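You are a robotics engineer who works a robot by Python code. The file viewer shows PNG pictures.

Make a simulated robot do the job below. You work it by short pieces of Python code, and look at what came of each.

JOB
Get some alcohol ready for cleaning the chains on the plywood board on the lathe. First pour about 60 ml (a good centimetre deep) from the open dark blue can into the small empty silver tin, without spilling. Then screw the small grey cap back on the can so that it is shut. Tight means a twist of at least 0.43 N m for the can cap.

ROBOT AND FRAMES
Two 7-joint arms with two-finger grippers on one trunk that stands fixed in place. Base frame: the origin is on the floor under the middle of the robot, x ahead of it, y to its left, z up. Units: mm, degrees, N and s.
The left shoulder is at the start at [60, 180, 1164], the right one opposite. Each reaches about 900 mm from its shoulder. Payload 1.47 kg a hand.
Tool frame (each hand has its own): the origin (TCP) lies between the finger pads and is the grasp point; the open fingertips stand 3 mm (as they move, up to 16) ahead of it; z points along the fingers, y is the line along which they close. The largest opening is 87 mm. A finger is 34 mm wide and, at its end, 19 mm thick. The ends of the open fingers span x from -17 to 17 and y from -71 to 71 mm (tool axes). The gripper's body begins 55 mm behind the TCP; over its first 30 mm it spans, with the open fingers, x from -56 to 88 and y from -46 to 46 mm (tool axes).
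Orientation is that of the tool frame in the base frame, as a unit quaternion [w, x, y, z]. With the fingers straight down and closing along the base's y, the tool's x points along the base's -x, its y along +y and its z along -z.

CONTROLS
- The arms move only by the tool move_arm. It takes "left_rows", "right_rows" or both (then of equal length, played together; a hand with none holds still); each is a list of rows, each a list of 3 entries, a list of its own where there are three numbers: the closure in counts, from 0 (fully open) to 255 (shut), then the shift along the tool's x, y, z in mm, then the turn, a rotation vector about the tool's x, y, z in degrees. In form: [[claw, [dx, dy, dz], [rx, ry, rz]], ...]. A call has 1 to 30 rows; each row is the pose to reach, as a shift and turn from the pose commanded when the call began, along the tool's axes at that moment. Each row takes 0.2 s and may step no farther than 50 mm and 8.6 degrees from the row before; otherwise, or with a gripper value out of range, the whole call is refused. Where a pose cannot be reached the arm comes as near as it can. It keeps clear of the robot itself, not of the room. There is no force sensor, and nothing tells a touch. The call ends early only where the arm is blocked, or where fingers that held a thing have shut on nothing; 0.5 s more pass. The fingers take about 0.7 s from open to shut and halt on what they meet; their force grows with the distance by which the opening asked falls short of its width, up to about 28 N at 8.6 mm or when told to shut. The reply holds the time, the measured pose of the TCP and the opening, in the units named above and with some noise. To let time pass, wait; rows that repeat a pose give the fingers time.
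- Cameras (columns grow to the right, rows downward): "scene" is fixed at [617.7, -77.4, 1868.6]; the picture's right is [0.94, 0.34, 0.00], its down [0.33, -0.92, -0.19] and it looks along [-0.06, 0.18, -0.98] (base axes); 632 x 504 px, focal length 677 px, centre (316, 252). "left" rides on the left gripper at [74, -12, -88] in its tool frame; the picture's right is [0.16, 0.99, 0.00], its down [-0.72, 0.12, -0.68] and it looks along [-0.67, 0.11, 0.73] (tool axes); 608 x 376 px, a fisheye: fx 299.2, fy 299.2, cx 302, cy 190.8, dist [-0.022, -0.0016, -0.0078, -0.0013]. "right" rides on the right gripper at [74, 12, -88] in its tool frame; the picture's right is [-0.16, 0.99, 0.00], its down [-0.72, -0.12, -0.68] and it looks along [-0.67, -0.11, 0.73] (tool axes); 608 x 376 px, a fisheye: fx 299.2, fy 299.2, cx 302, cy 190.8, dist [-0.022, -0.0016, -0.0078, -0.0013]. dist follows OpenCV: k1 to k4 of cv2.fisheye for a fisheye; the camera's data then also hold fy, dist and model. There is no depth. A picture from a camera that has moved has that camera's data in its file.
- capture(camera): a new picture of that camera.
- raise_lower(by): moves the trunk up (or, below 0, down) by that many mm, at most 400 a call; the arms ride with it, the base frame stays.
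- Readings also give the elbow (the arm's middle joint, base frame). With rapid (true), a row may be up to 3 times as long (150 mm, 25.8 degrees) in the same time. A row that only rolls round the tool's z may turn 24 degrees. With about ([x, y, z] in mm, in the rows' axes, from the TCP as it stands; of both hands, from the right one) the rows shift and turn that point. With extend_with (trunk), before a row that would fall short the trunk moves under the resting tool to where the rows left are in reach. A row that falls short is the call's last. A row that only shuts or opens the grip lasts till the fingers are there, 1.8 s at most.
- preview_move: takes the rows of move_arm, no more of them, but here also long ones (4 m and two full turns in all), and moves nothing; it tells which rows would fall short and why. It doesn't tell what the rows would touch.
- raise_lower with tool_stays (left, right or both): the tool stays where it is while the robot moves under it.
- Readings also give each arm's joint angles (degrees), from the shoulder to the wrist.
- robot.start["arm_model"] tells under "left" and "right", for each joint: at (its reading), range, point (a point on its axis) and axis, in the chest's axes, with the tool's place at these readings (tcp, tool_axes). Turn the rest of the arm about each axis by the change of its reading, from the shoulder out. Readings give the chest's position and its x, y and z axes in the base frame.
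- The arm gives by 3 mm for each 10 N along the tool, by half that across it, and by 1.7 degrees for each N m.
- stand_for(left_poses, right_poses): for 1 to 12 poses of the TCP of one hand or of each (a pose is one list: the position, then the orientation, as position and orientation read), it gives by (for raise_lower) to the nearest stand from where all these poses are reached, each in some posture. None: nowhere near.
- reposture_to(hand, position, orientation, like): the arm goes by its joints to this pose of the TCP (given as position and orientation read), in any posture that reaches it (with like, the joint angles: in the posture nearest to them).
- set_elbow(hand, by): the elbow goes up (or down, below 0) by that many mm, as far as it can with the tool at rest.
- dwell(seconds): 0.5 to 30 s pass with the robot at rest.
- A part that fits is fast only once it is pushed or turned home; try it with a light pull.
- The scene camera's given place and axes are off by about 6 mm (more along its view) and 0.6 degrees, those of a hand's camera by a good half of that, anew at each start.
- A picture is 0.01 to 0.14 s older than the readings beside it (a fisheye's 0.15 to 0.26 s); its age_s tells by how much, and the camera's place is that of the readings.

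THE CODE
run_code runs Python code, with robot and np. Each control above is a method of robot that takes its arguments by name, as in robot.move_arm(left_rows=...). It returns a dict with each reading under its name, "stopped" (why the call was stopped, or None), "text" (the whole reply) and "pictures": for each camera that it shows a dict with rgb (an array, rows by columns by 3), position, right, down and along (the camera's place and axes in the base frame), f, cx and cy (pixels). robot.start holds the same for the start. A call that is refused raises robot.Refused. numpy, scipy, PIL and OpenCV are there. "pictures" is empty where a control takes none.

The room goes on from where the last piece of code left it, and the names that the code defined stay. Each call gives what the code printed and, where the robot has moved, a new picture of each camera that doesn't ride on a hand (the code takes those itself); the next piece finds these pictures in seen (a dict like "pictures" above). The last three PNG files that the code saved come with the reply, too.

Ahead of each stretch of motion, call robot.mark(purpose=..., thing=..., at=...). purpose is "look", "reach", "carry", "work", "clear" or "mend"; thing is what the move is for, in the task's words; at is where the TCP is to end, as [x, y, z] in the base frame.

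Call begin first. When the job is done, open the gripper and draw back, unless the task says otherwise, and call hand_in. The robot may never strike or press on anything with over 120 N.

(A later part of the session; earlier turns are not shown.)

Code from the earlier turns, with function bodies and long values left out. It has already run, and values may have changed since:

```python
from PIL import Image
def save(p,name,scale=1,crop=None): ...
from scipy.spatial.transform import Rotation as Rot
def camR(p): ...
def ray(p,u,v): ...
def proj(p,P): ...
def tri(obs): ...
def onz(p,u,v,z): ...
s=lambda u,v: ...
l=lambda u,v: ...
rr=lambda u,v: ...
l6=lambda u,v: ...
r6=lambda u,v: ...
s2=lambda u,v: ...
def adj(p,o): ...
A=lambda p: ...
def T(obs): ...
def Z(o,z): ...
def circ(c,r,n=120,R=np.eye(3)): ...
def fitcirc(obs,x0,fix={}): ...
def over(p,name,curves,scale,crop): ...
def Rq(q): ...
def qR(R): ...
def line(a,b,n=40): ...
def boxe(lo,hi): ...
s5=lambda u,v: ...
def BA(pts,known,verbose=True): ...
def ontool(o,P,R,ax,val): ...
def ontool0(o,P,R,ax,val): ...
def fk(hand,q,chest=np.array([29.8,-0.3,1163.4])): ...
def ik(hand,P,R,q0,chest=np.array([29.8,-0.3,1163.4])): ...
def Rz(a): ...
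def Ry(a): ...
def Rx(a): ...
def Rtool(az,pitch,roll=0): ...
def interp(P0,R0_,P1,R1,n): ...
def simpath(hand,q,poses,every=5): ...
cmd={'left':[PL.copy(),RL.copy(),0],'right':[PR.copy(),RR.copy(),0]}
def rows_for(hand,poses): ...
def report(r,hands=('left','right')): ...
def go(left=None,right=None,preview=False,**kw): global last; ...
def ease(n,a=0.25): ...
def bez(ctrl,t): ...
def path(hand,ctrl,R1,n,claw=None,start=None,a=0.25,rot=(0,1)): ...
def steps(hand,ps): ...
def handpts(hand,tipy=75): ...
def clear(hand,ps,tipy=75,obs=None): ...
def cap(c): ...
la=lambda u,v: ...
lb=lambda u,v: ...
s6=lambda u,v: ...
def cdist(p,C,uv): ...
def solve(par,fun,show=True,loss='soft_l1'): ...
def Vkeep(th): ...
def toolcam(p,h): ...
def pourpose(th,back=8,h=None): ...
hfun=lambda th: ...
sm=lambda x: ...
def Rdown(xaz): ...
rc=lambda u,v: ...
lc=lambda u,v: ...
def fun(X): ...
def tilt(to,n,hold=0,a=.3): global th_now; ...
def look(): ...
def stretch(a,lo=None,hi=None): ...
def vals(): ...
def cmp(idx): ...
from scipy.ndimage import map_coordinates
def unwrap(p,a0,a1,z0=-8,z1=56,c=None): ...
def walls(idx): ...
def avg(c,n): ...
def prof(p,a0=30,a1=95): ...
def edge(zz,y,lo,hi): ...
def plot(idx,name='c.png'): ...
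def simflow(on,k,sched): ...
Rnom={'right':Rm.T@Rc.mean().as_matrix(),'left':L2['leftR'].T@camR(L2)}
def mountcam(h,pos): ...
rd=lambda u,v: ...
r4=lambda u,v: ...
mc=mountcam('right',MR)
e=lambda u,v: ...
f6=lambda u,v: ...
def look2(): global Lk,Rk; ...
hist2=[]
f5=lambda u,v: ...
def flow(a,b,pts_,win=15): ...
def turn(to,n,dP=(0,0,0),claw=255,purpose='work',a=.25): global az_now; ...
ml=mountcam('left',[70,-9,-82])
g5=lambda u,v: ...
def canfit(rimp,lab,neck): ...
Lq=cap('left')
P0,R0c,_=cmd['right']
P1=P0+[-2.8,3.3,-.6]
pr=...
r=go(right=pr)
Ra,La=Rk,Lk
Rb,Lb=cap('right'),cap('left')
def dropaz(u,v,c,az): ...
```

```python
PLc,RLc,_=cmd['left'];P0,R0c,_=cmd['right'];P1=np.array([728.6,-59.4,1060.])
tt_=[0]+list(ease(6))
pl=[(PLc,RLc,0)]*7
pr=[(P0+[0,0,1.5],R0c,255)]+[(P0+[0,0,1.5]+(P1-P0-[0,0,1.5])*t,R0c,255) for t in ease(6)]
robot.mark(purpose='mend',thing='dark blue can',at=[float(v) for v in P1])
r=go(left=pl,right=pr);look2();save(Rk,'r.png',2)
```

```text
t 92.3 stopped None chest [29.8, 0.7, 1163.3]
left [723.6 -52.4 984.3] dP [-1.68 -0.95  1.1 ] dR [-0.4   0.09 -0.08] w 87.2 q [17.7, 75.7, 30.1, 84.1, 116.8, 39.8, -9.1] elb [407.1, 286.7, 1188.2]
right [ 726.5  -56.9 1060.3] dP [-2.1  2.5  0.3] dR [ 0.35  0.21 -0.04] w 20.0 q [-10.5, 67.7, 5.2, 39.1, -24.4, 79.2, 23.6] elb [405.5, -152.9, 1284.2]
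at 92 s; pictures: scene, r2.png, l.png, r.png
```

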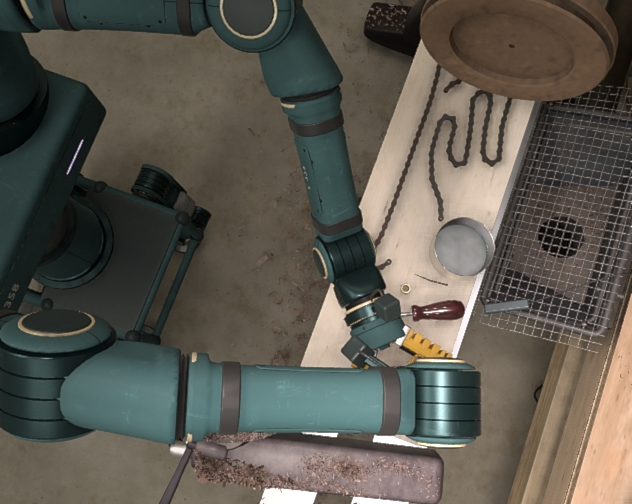

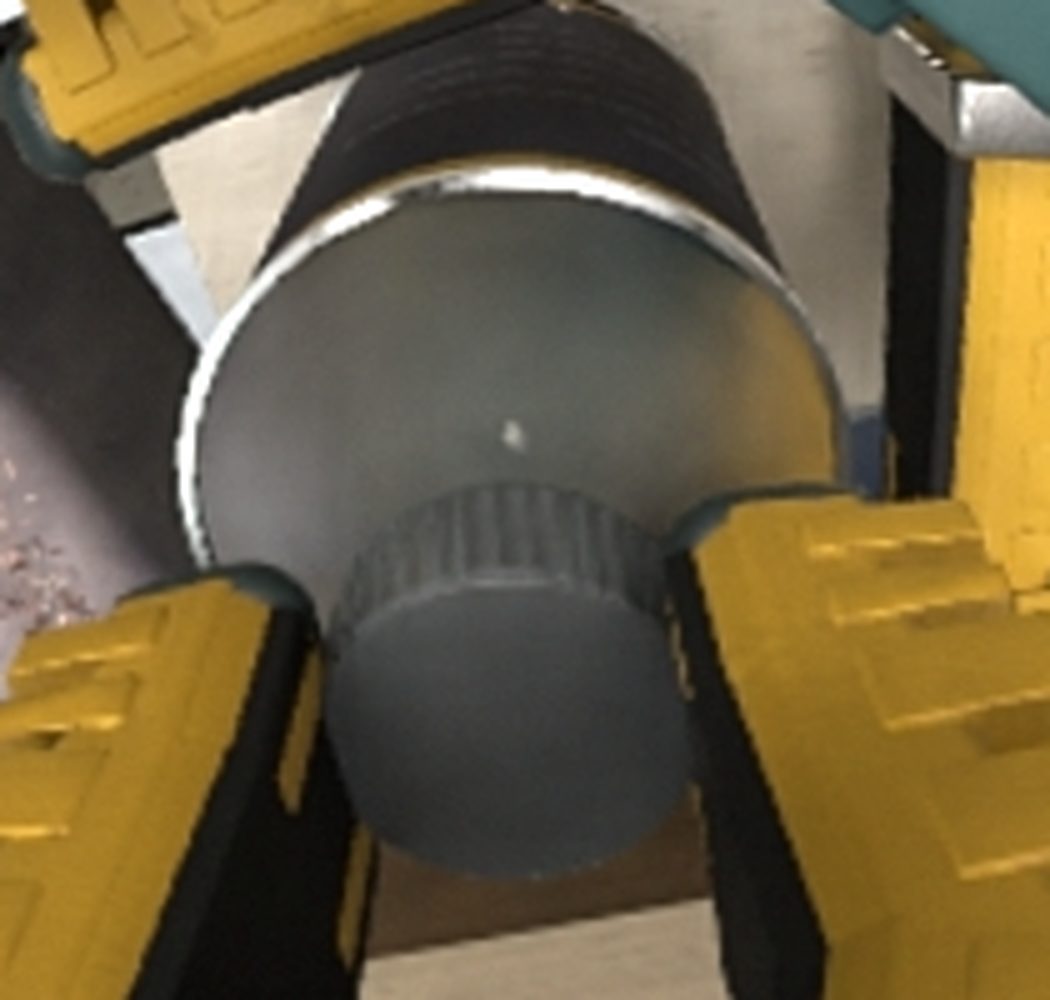

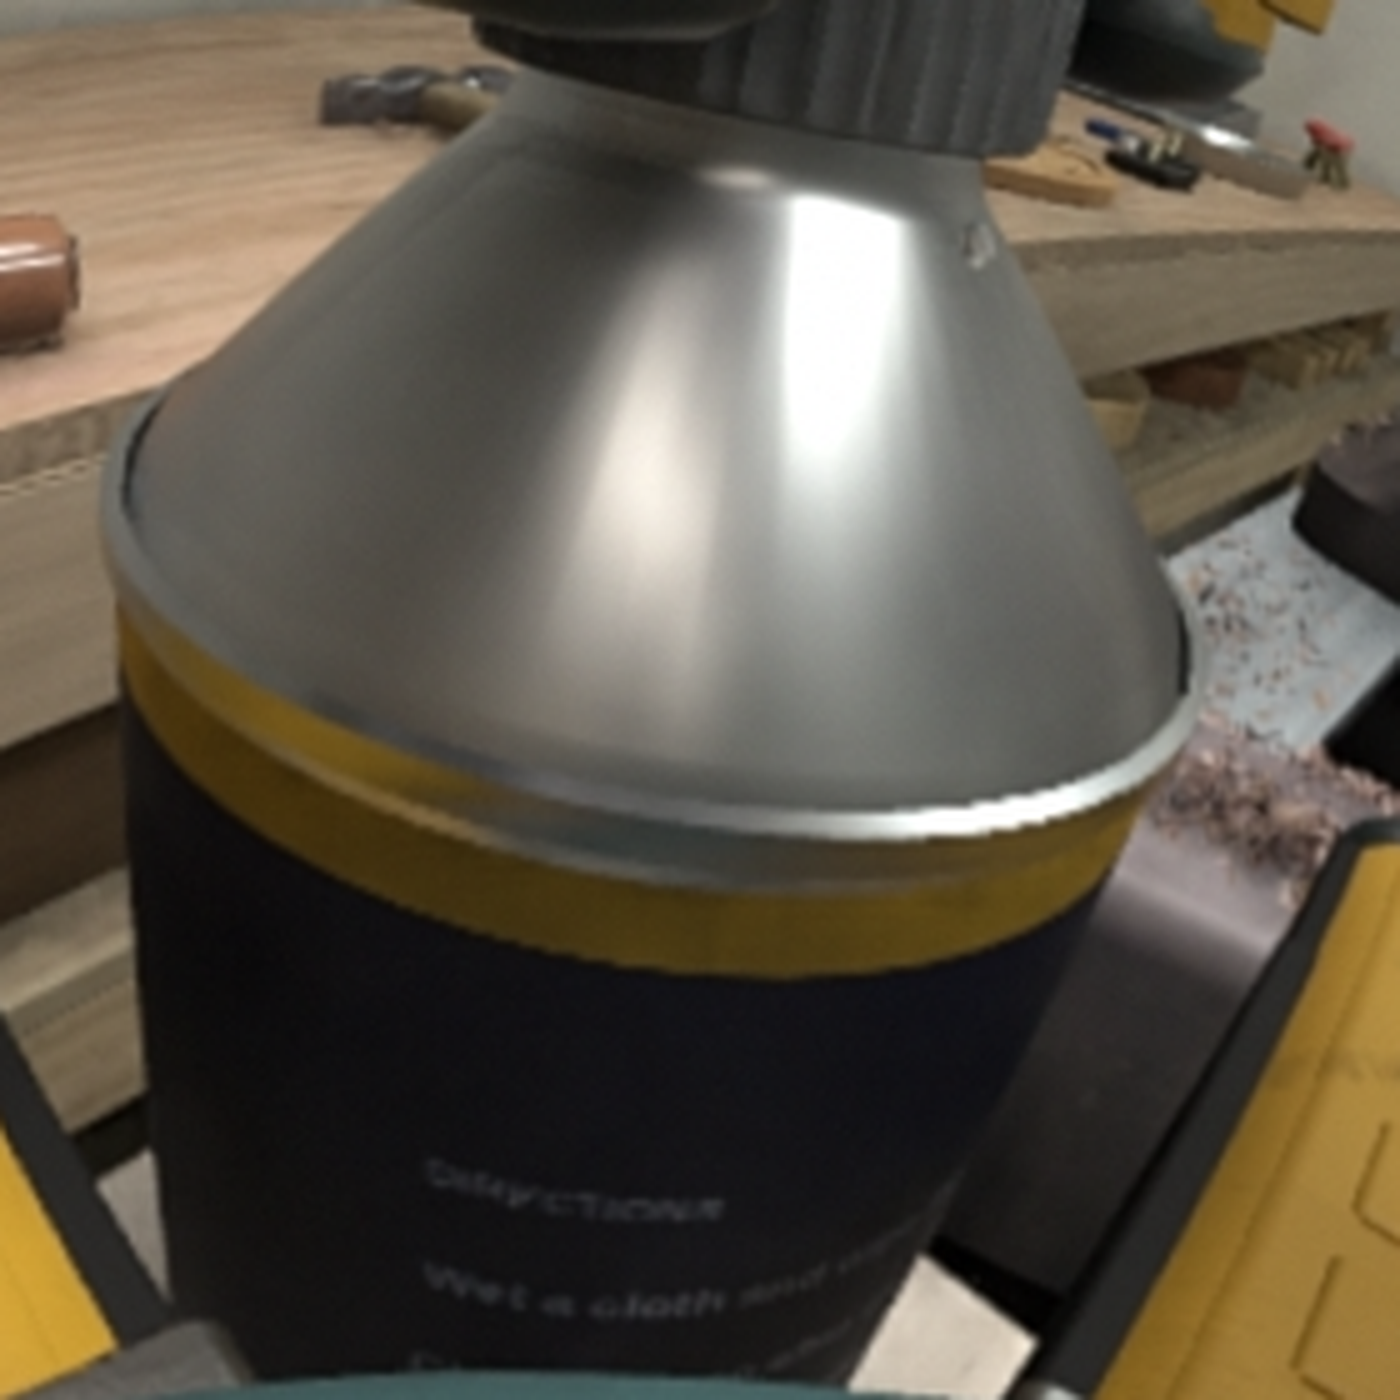

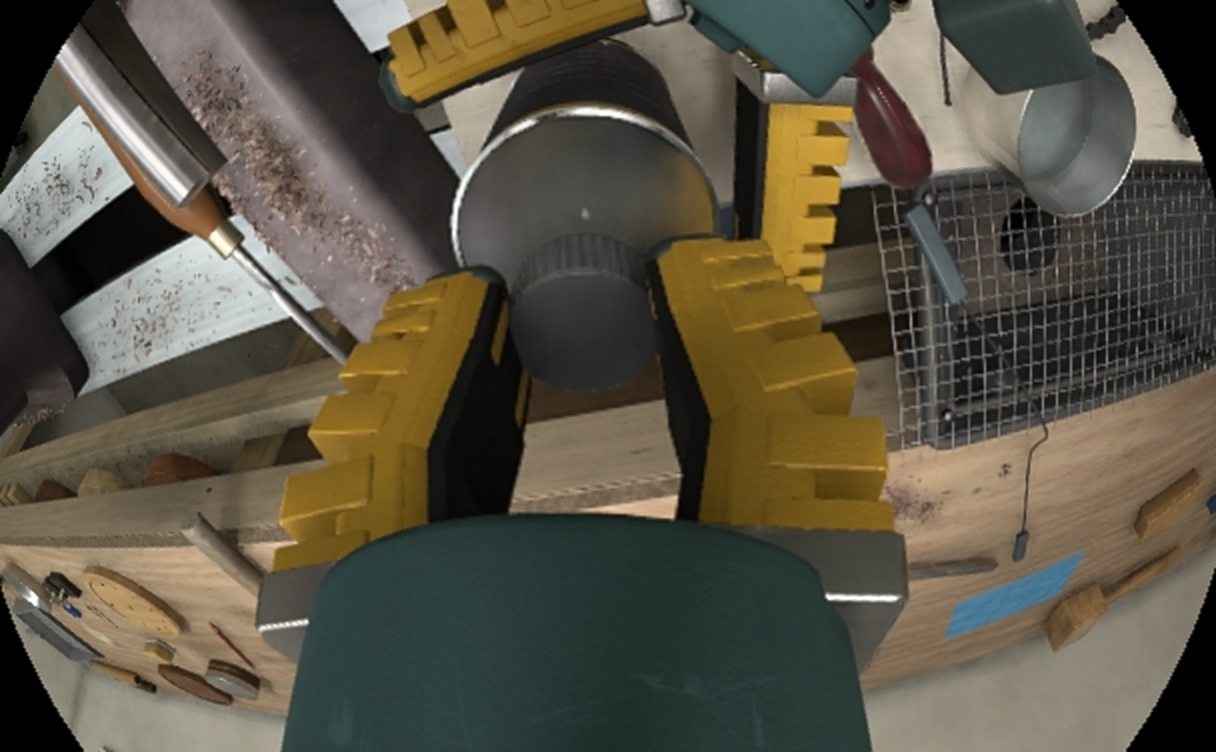

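```python
canfit([(101,520),(1203,690),(800,835),(400,738),(160,620),(1100,792),(150,402)],[(780,979),(400,903),(1050,915)],[(517,95),(985,190),(830,195)])
dropaz(512,435,[.8,0,4.4],175)
turn(352,13,dP=(-.8,1.2,1.2),purpose='mend',a=.25);look2()
```

```text
cost 4.5 n 15
c [30.16  1.69  5.27] +- [0.3 0.2 0.4]
t [-1.06  0.24] +- [0.9 0.6]
r 16.94547547293192 in tool 9.714554371128079 world 165.2854456288719
t 95.5 stopped None chest [30.6, -0.1, 1163.4]
right [ 726.1  -57.4 1060.3] dP [-1.7  0.8 -0.9] dR [-0.12 -0.11  0.09] w 20.1 q [-3.1, 69.2, 28.9, 40.4, -46.7, 82.9, -146.4] elb [409.2, -179.9, 1264.7]
at 95 s; pictures: scene, r2.png, l.png
```

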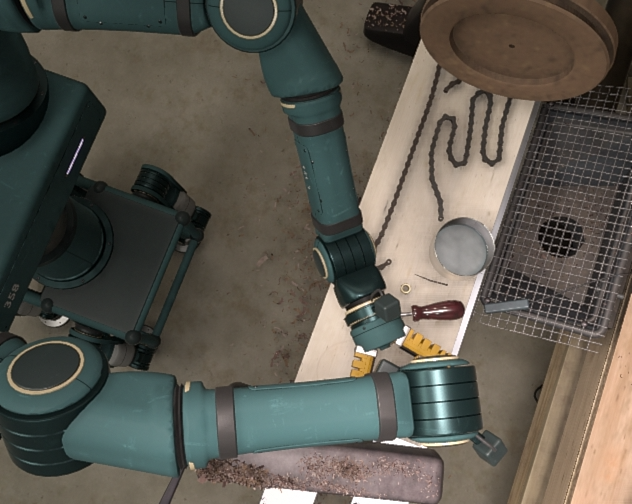

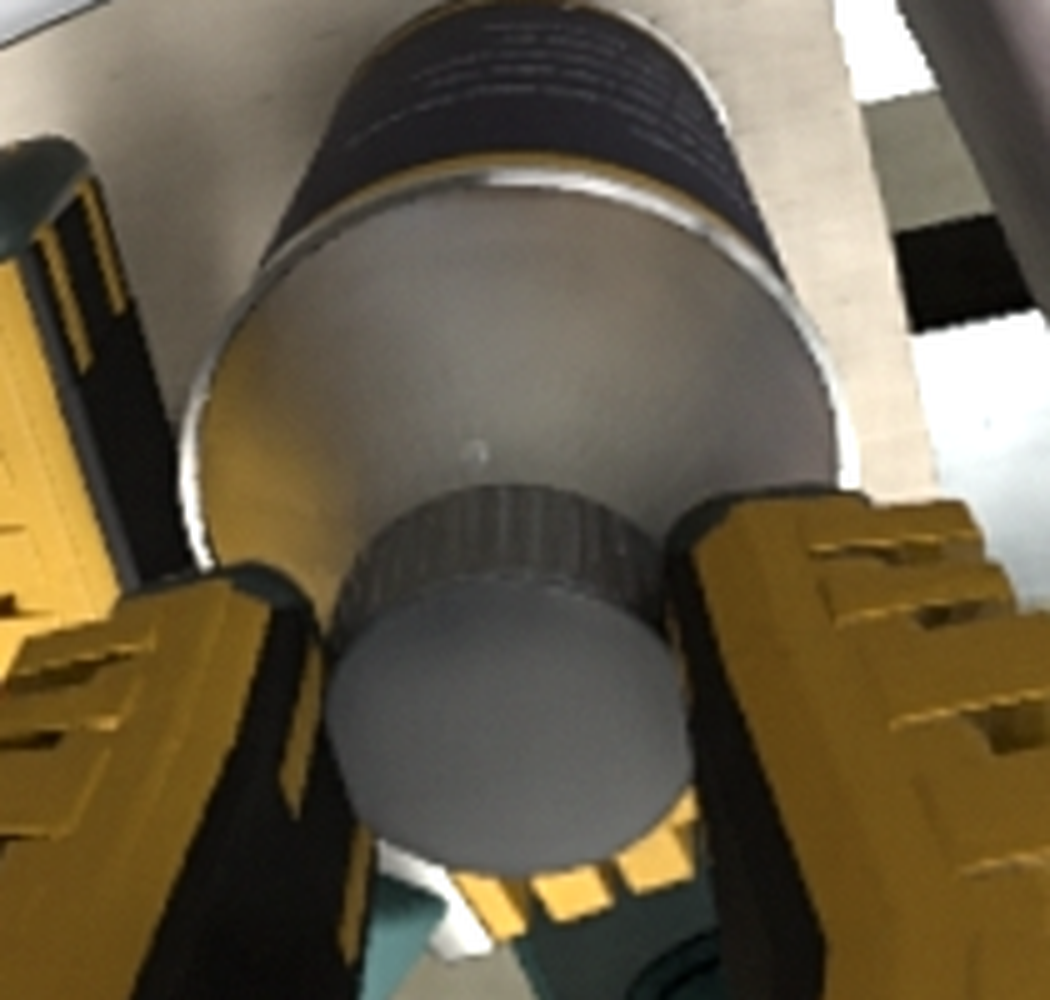

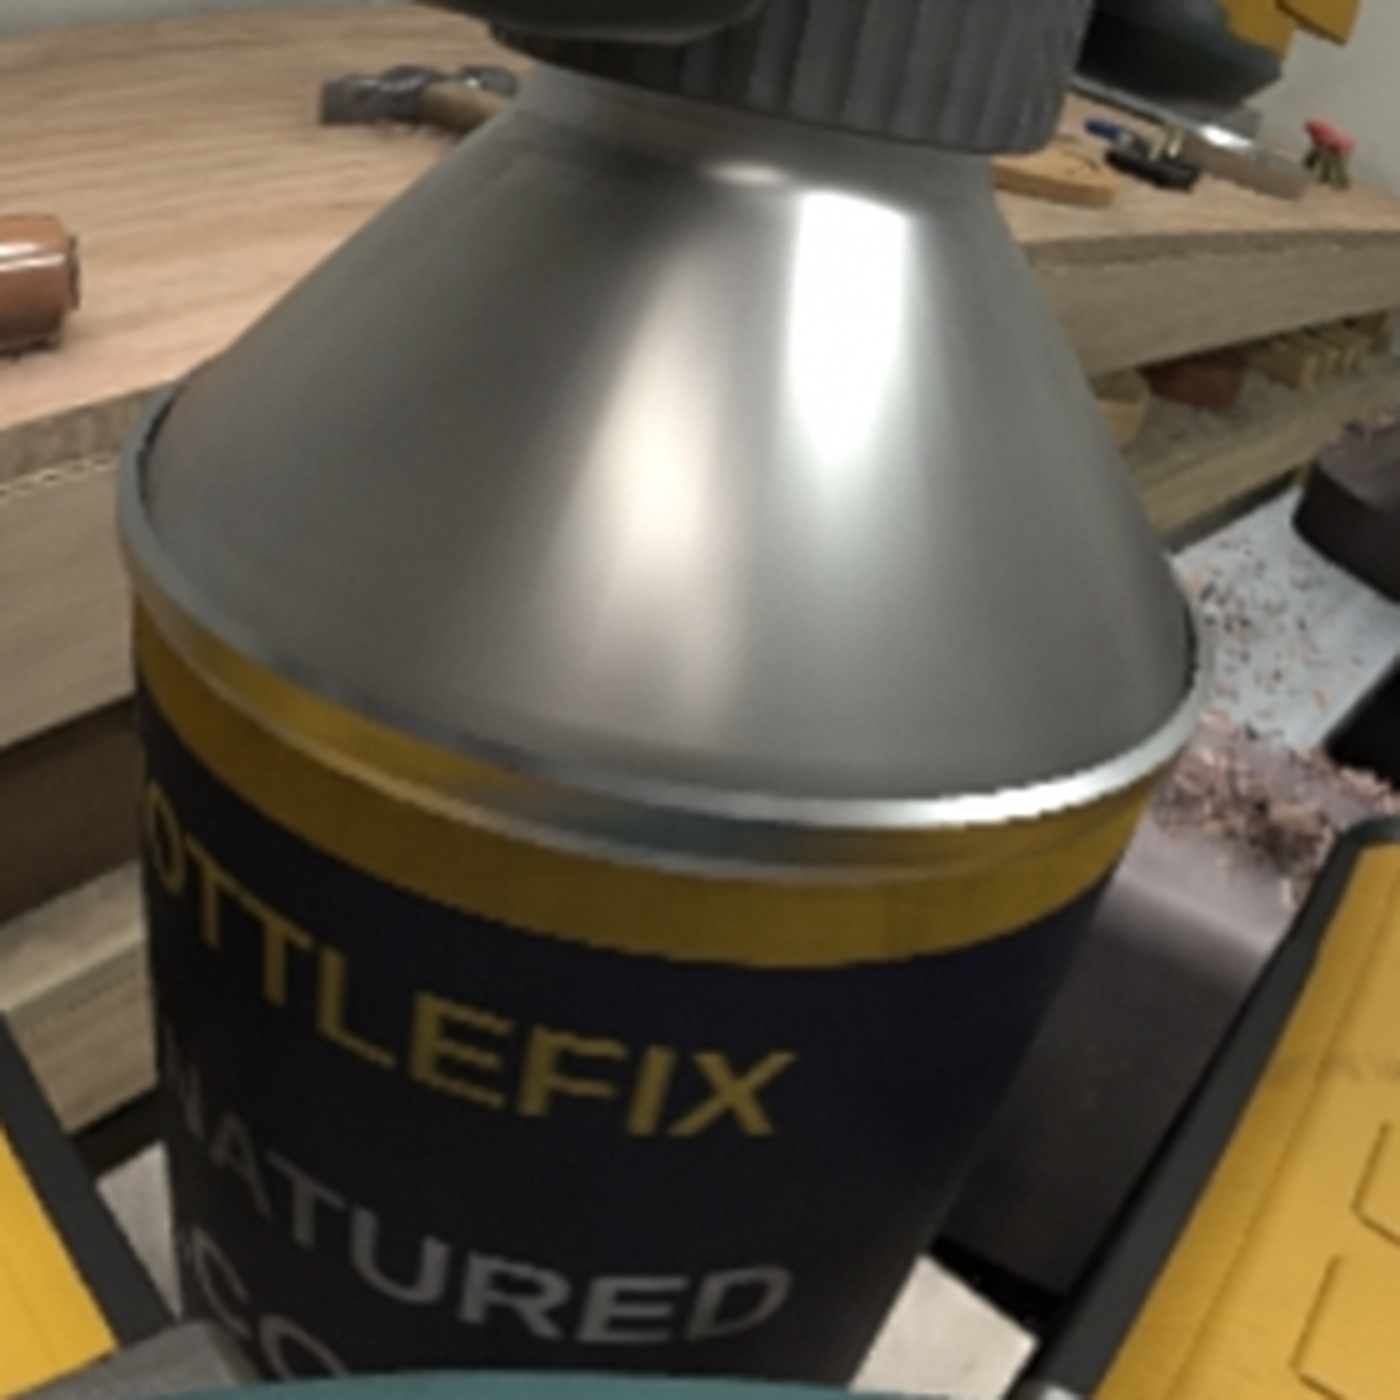

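```python
Yf=canfit([(116,510),(1210,690),(820,827),(400,720),(170,600),(1100,790),(165,395)],[(800,968),(400,885),(1050,915)],[(530,95),(990,190),(830,192)])
im=Image.new('RGB',(1200,1620))
for i,(p,hi) in enumerate(((hist2[-3][0],90),(hist2[-2][0],90),(hist2[-1][0],110))):
    im.paste(Image.fromarray(stretch(p['rgb'][15:60,245:345],10,hi*.8)).resize((600,270),Image.LANCZOS),(0,540*i))
    im.paste(Image.fromarray(stretch(p['rgb'][95:150,262:322],30,140)).resize((600,540),Image.LANCZOS),(600,540*i))
    im.paste(Image.fromarray(stretch(hist2[-3+i][1]['rgb'][0:60,270:403],20,160)).resize((600,270),Image.LANCZOS),(0,540*i+270))
im.save('c.png')
def labaz(uv,c):
    o,d=ray(ml,*g5(*uv));P=o+d*np.linspace(40,140,2000)[:,None];i=np.argmax(np.hypot(P[:,1]-c[1],P[:,2]-c[2])<35.2);return round(np.degrees(np.arctan2(P[i,1]-c[1],-(P[i,2]-c[2]))),1),round(P[i,0],1)
print('X corner: start',labaz((552,1083),[30,1.2,3.7]),'now',labaz((797,1053),Yf['c']))
```

```text
cost 3.3 n 15
c [30.11  2.45  5.96] +- [0.3 0.2 0.4]
t [-1.44  0.58] +- [0.8 0.6]
X corner: start (np.float64(-6.8), np.float64(13.9)) now (np.float64(12.1), np.float64(15.0))
at 95 s; pictures: c.png
```

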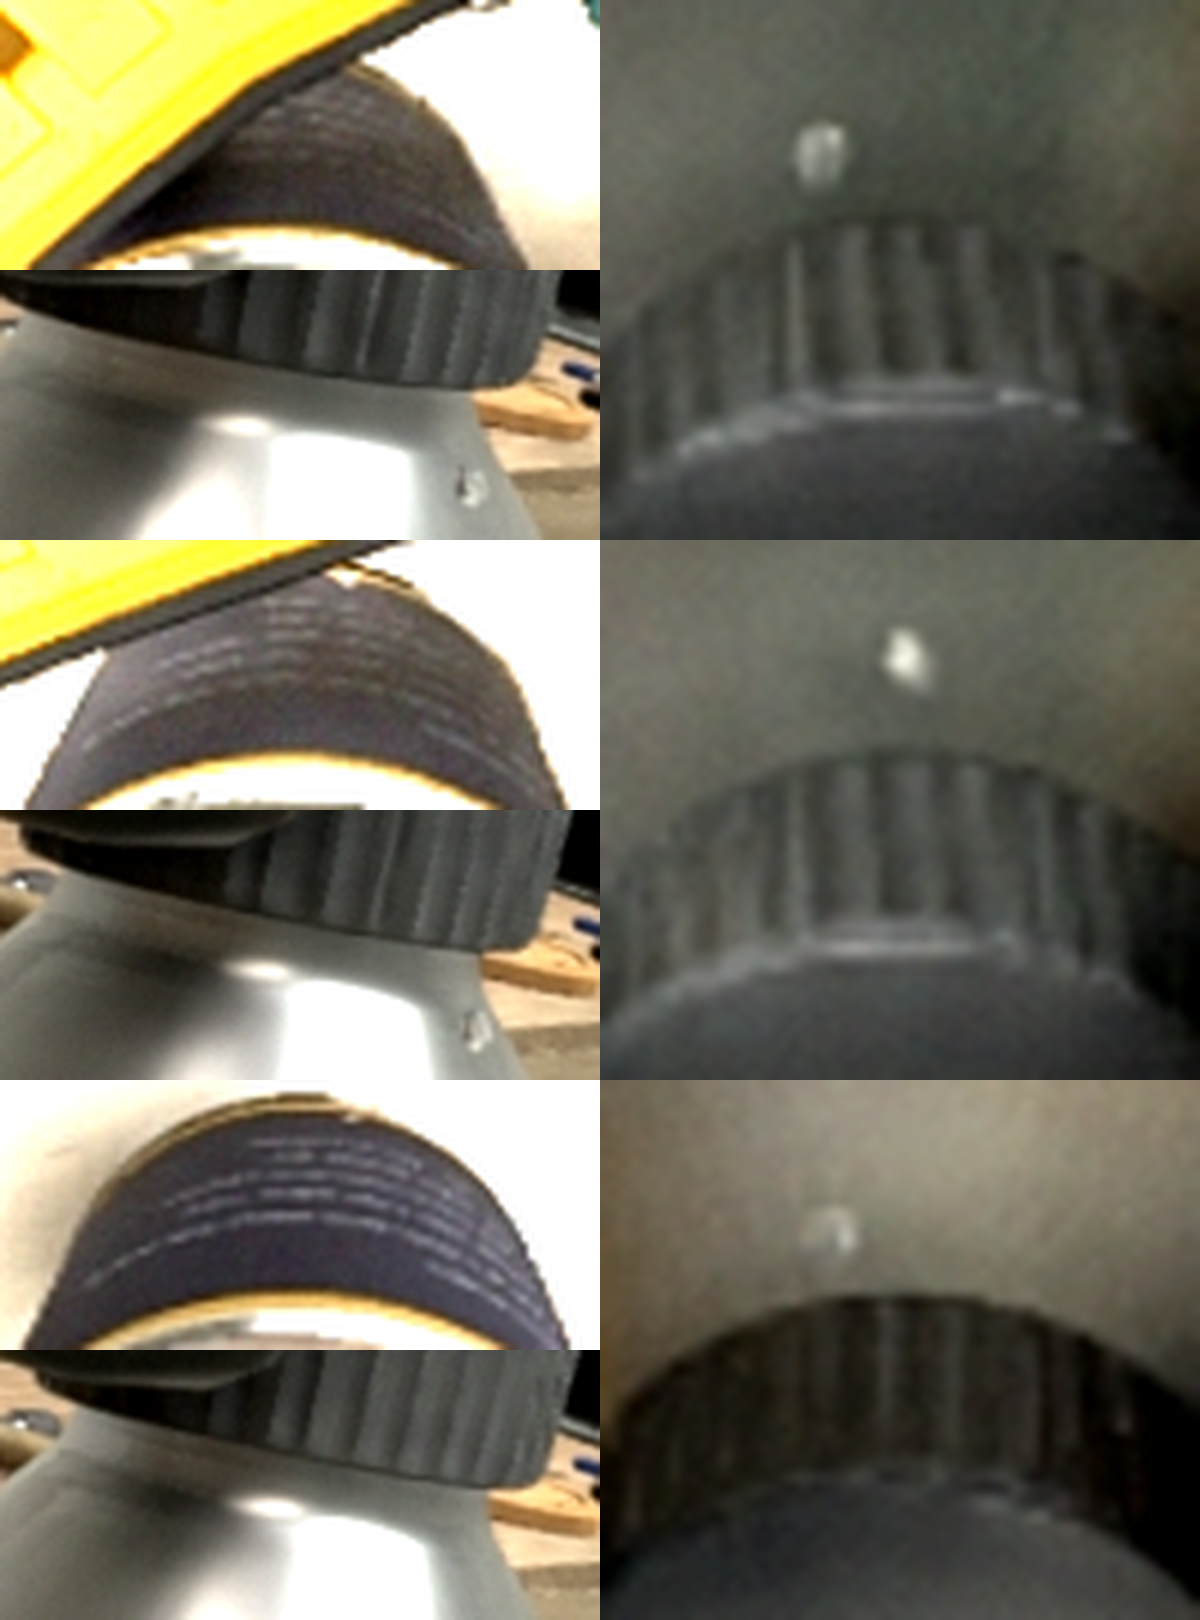

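```python
PLc,RLc,_=cmd['left']
G4=PLc+RLc@[0,1.9,16.5];G5=G4+RLc@[0,0,1.5]
pl=[(PLc+(G4-PLc)*t,RLc,0) for t in ease(5)]+[(G5,RLc,255)]
robot.mark(purpose='reach',thing='dark blue can',at=[float(v) for v in G5])
r=go(left=pl);report(r,['right']);look2();Rq0,Lq0=Rk,Lk;save(Lq0,'l0.png',5,(180,0,460,280))
P0,R0c,_=cmd['right'];P1=P0+[0,0,-5]
pr=[((P0+P1)/2,R0c,255),(P1,R0c,255)]+[(P1,Rdown(352-20*t),255) for t in ease(7)]
robot.mark(purpose='work',thing='small grey cap',at=[float(v) for v in P1])
r=go(right=pr);az_now=332.;report(r,['left']);look2()
```

```text
t 97.5 stopped None chest [30.6, 0.0, 1163.4]
left [734.5 -66.4 983.4] dP [-1.67 -0.49  0.2 ] dR [ 0.1   0.22 -0.37] w 72.0 q [15.6, 77.3, 30.2, 80.3, 116.2, 38.2, -7.6] elb [414.5, 268.7, 1182.3]
t 97.5 stopped None chest [30.6, 0.0, 1163.4]
right [ 725.4  -56.9 1061.1] dP [-2.4  1.3 -0.1] dR [-0.01 -0.11  0.2 ] w 20.1 q [-3.1, 69.2, 29.0, 40.5, -46.6, 82.9, -146.5] elb [409.2, -179.9, 1264.7]
t 99.7 stopped None chest [30.3, 0.2, 1163.4]
right [ 726.2  -57.1 1058.9] dP [-1.6  1.1  2.7] dR [-0.03 -0.11  1.29] w 23.3 q [-3.8, 68.9, 26.3, 40.5, -44.2, 82.1, -128.3] elb [410.0, -175.5, 1271.6]
t 99.7 stopped None chest [30.3, 0.2, 1163.4]
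left [733.3 -65.  983.1] dP [-2.87  0.91 -0.1 ] dR [ 0.03  0.07 -1.09] w 72.3 q [15.9, 77.2, 30.1, 80.3, 114.4, 38.2, -6.2] elb [411.9, 270.6, 1181.3]
at 100 s; pictures: scene, l0.png, r2.png, l.png
```

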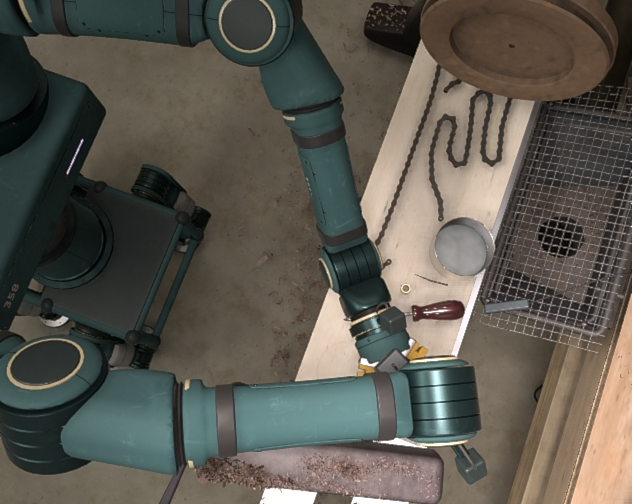

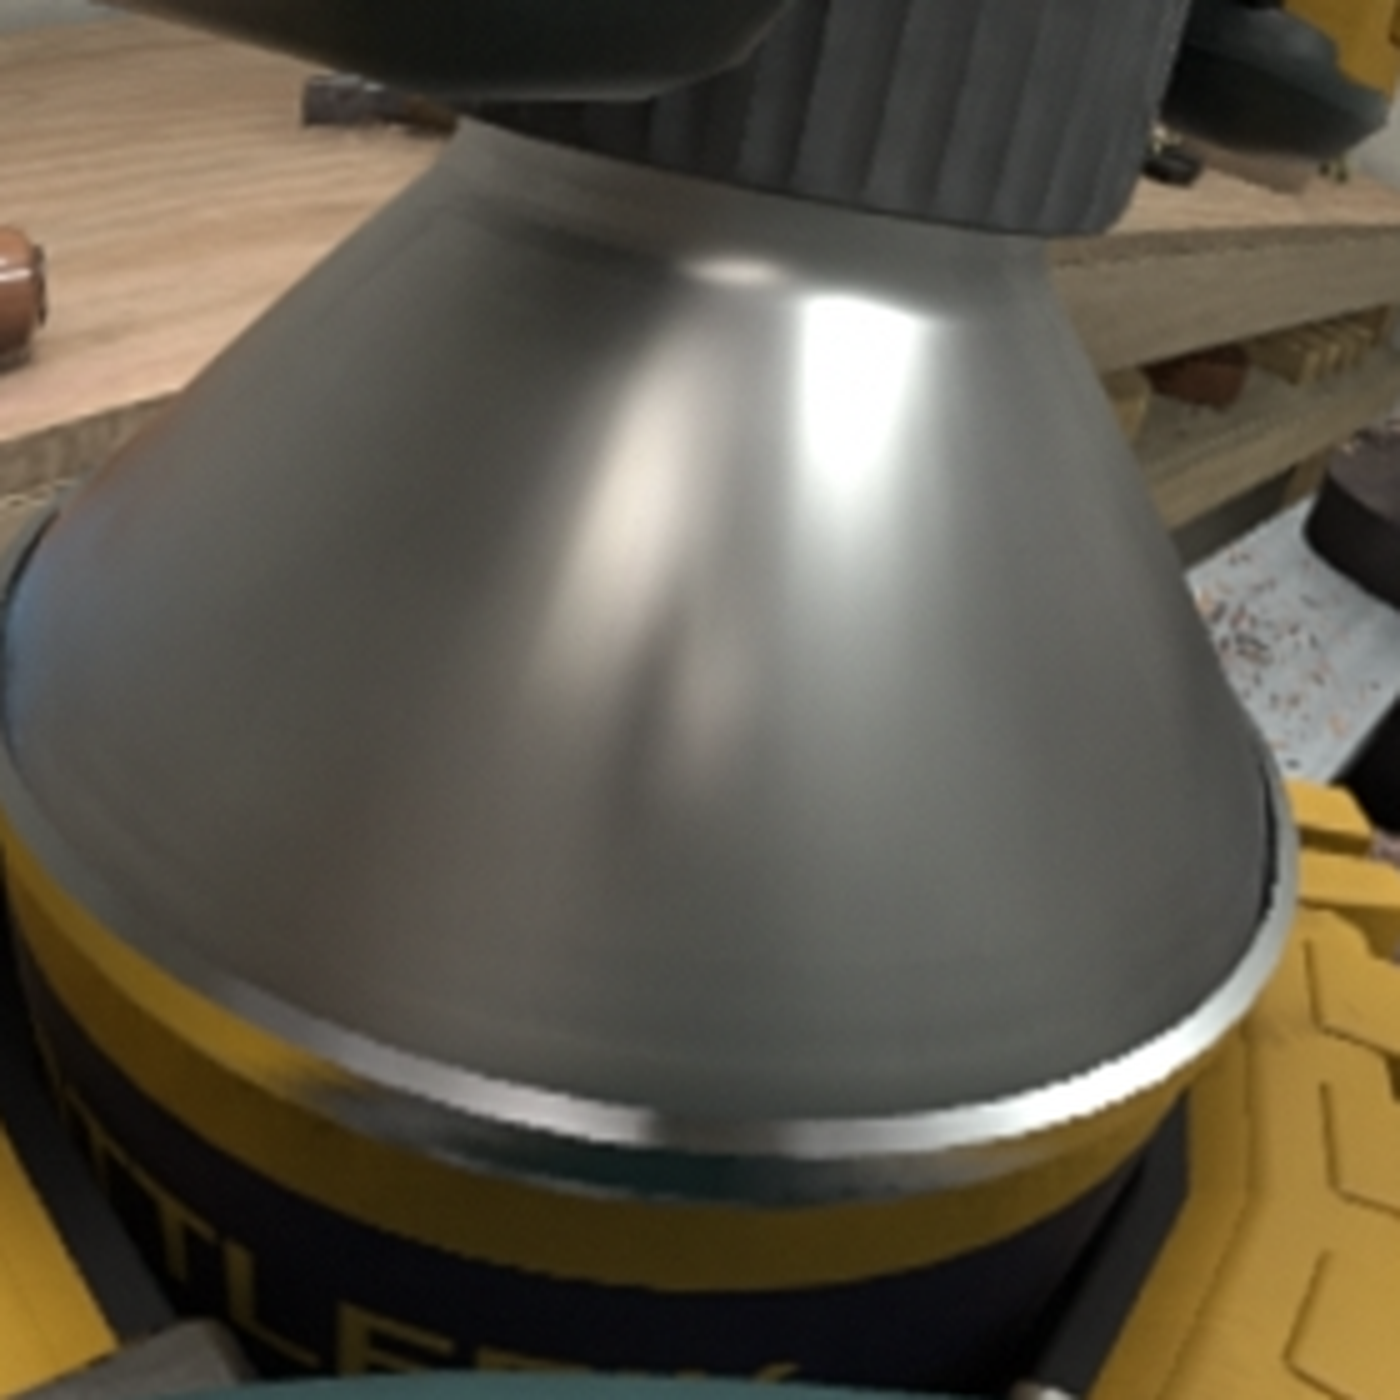

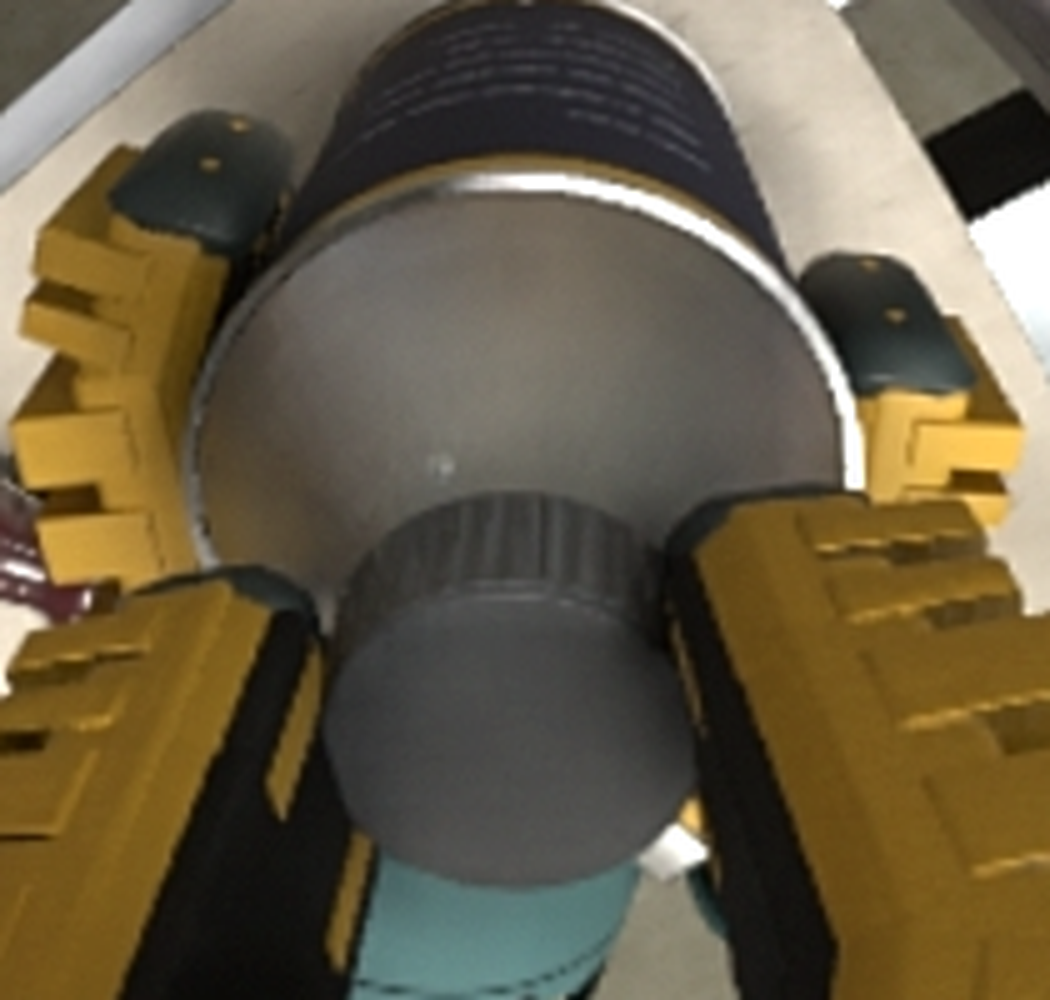

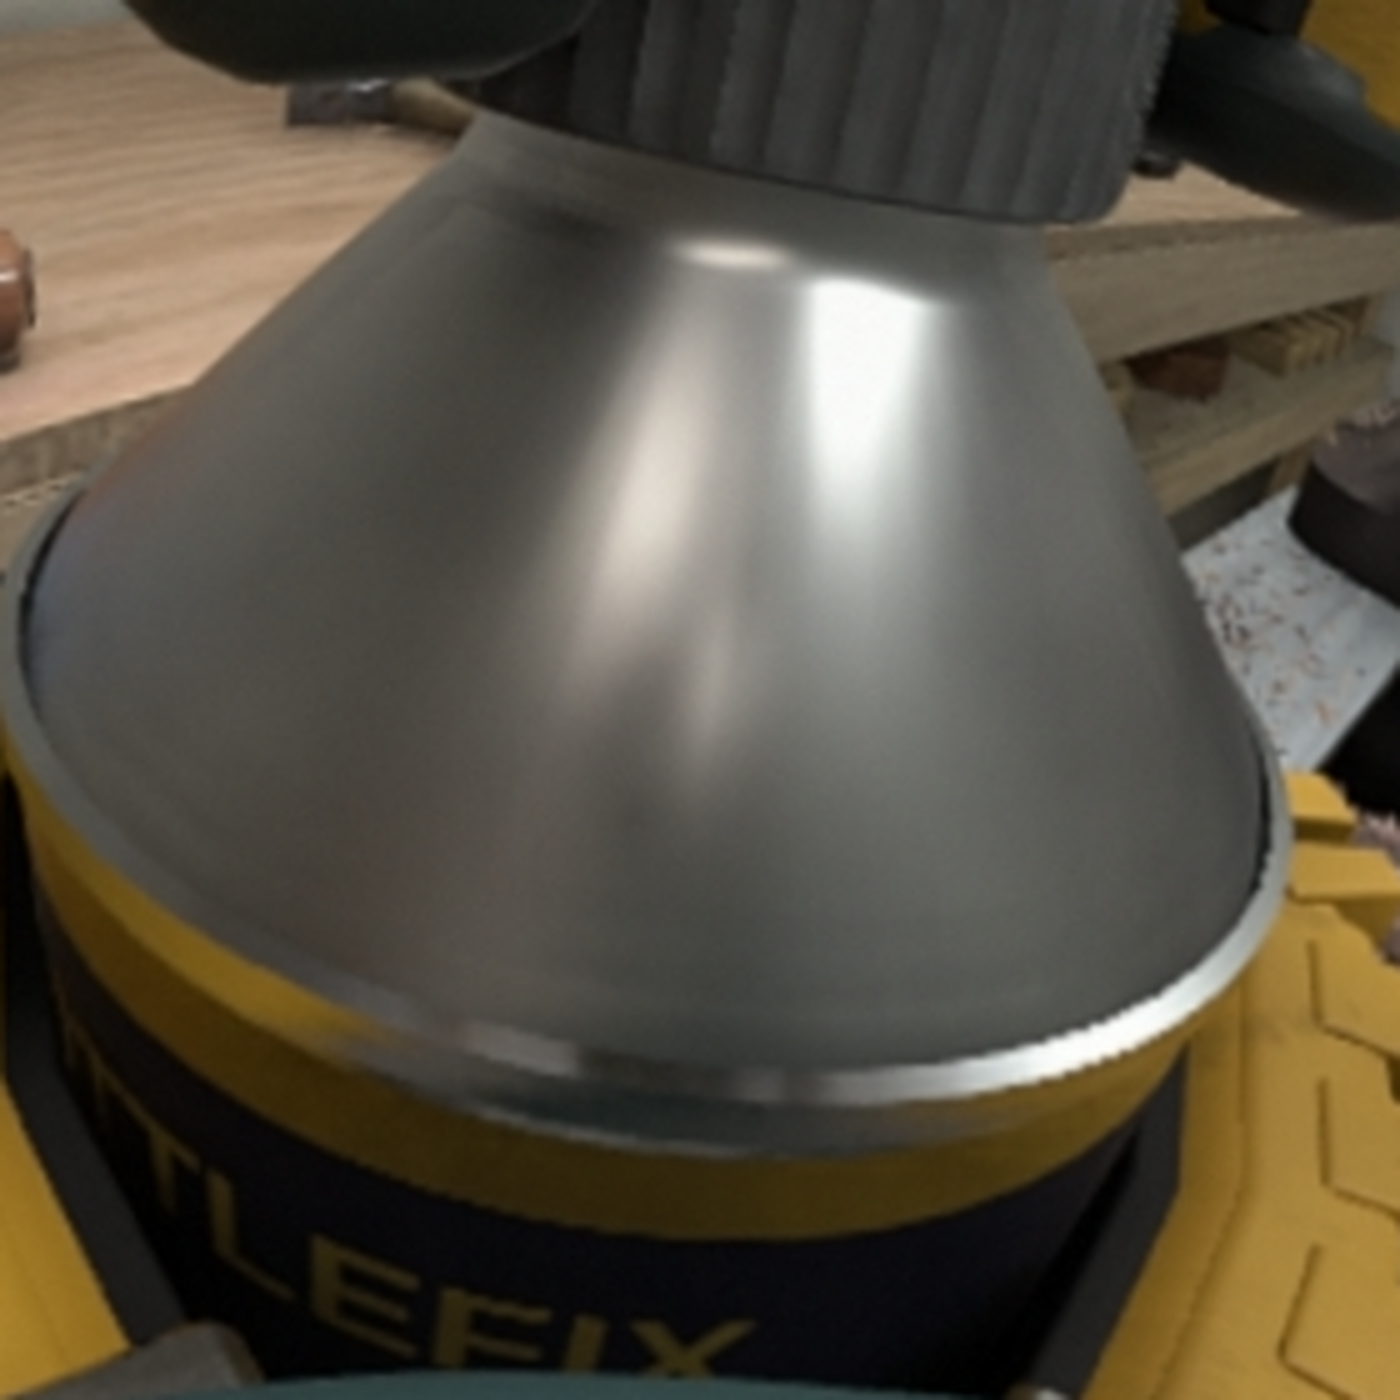

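```python
Ya=canfit([(1300,870),(800,1152),(400,1075),(60,850),(1200,1045),(45,515)],[(760,1291),(400,1240),(1050,1210)],[(448,150),(1047,265),(830,293)])
Yb=canfit([(1291,830),(800,1102),(400,1025),(60,805),(1200,995),(70,495)],[(760,1240),(400,1188),(1050,1165)],[(462,145),(1045,255),(830,277)])
def strip(p,c,r_,x0,x1):
    aa=np.radians(np.arange(-70,70,.1));xx=np.arange(x1,x0,-.05)
    P=np.stack(np.broadcast_arrays(xx[:,None],c[1]+r_*np.sin(aa)[None],c[2]-r_*np.cos(aa)[None]),-1);q=proj(ml,P.reshape(-1,3))-.5
    return map_coordinates(p['rgb'].mean(2),[q[:,1],q[:,0]],order=3).reshape(len(xx),-1)
rowsI=[]
for p,Yx in ((Lq0,Ya),(Lk,Yb)):
    ax=Rot.from_rotvec(np.radians([0,*Yx['t']])).as_matrix()[:,0]
    rowsI.append(stretch(strip(p,Yx['c']+30*ax,16,56,64),30,110))
for p,Yx in ((Lq0,Ya),(Lk,Yb)): rowsI.append(stretch(strip(p,Yx['c'],35.2,8,18),0,80))
Image.fromarray(np.vstack(rowsI)).save('c.png')
```

```text
cost 6.2 n 14
c [ 30.89   0.59 -13.14] +- [0.2 0.2 0.3]
t [0.3  0.01] +- [0.8 0.5]
cost 2.9 n 14
c [ 30.91   0.99 -10.61] +- [0.3 0.2 0.2]
t [ 0.67 -0.4 ] +- [0.8 0.5]
at 100 s; pictures: c.png
```

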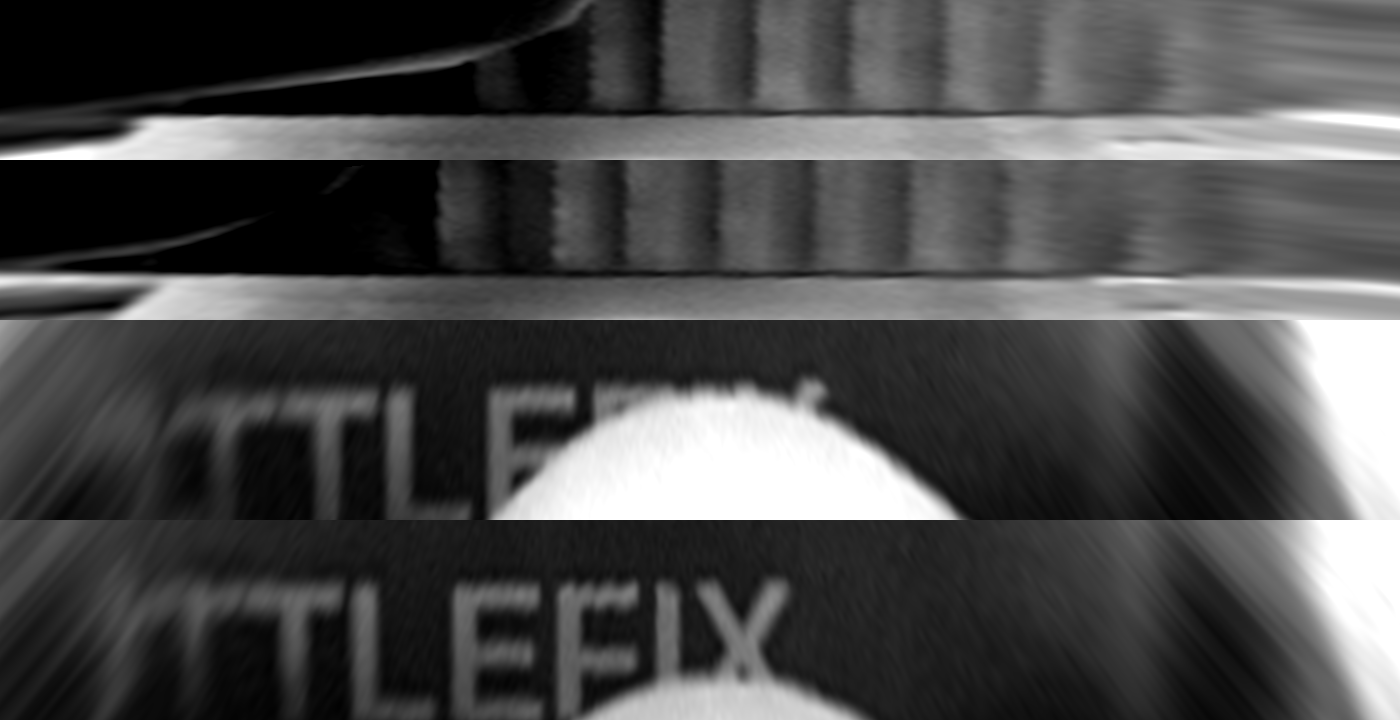

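```python
print(len(hist2))
import io,contextlib
with contextlib.redirect_stdout(io.StringIO()):
    Y3=canfit([(78,515),(1200,705),(800,865),(400,770),(150,635),(1100,812),(130,410)],[(780,1007),(400,936),(1050,928)],[(500,103),(974,187),(800,208)])
    Y5=canfit([(102,470),(1160,640),(800,770),(400,688),(170,570),(1080,725),(150,380)],[(780,914),(400,855),(1030,850)],[(492,82),(942,165),(790,172)])
    Y6=canfit([(8,610),(1250,790),(800,1022),(400,935),(100,775),(1150,950),(70,475)],[(760,1162),(400,1110),(1050,1085)],[(455,130),(1000,230),(800,257)])
    Y8=canfit([(101,520),(1203,690),(800,835),(400,738),(160,620),(1100,792),(150,402)],[(780,979),(400,903),(1050,915)],[(517,95),(985,190),(830,195)])
rowsI=[]
for p,Yx in ((hist2[3][1],Y3),(hist2[6][1],Y6),(hist2[8][1],Y8),(hist2[9][1],Yf),(Lk,Yb)):
    ax=Rot.from_rotvec(np.radians([0,*Yx['t']])).as_matrix()[:,0];x0=Yx['c'][0]
    rowsI.append(stretch(strip(p,Yx['c']+30*ax,16,x0+26,x0+33.5),25,110));rowsI.append(stretch(strip(p,Yx['c']-18*ax,35.2,x0-21,x0-14.5),0,80))
Image.fromarray(np.vstack(rowsI)).save('c.png')
```

```text
12
at 100 s; pictures: c.png
```

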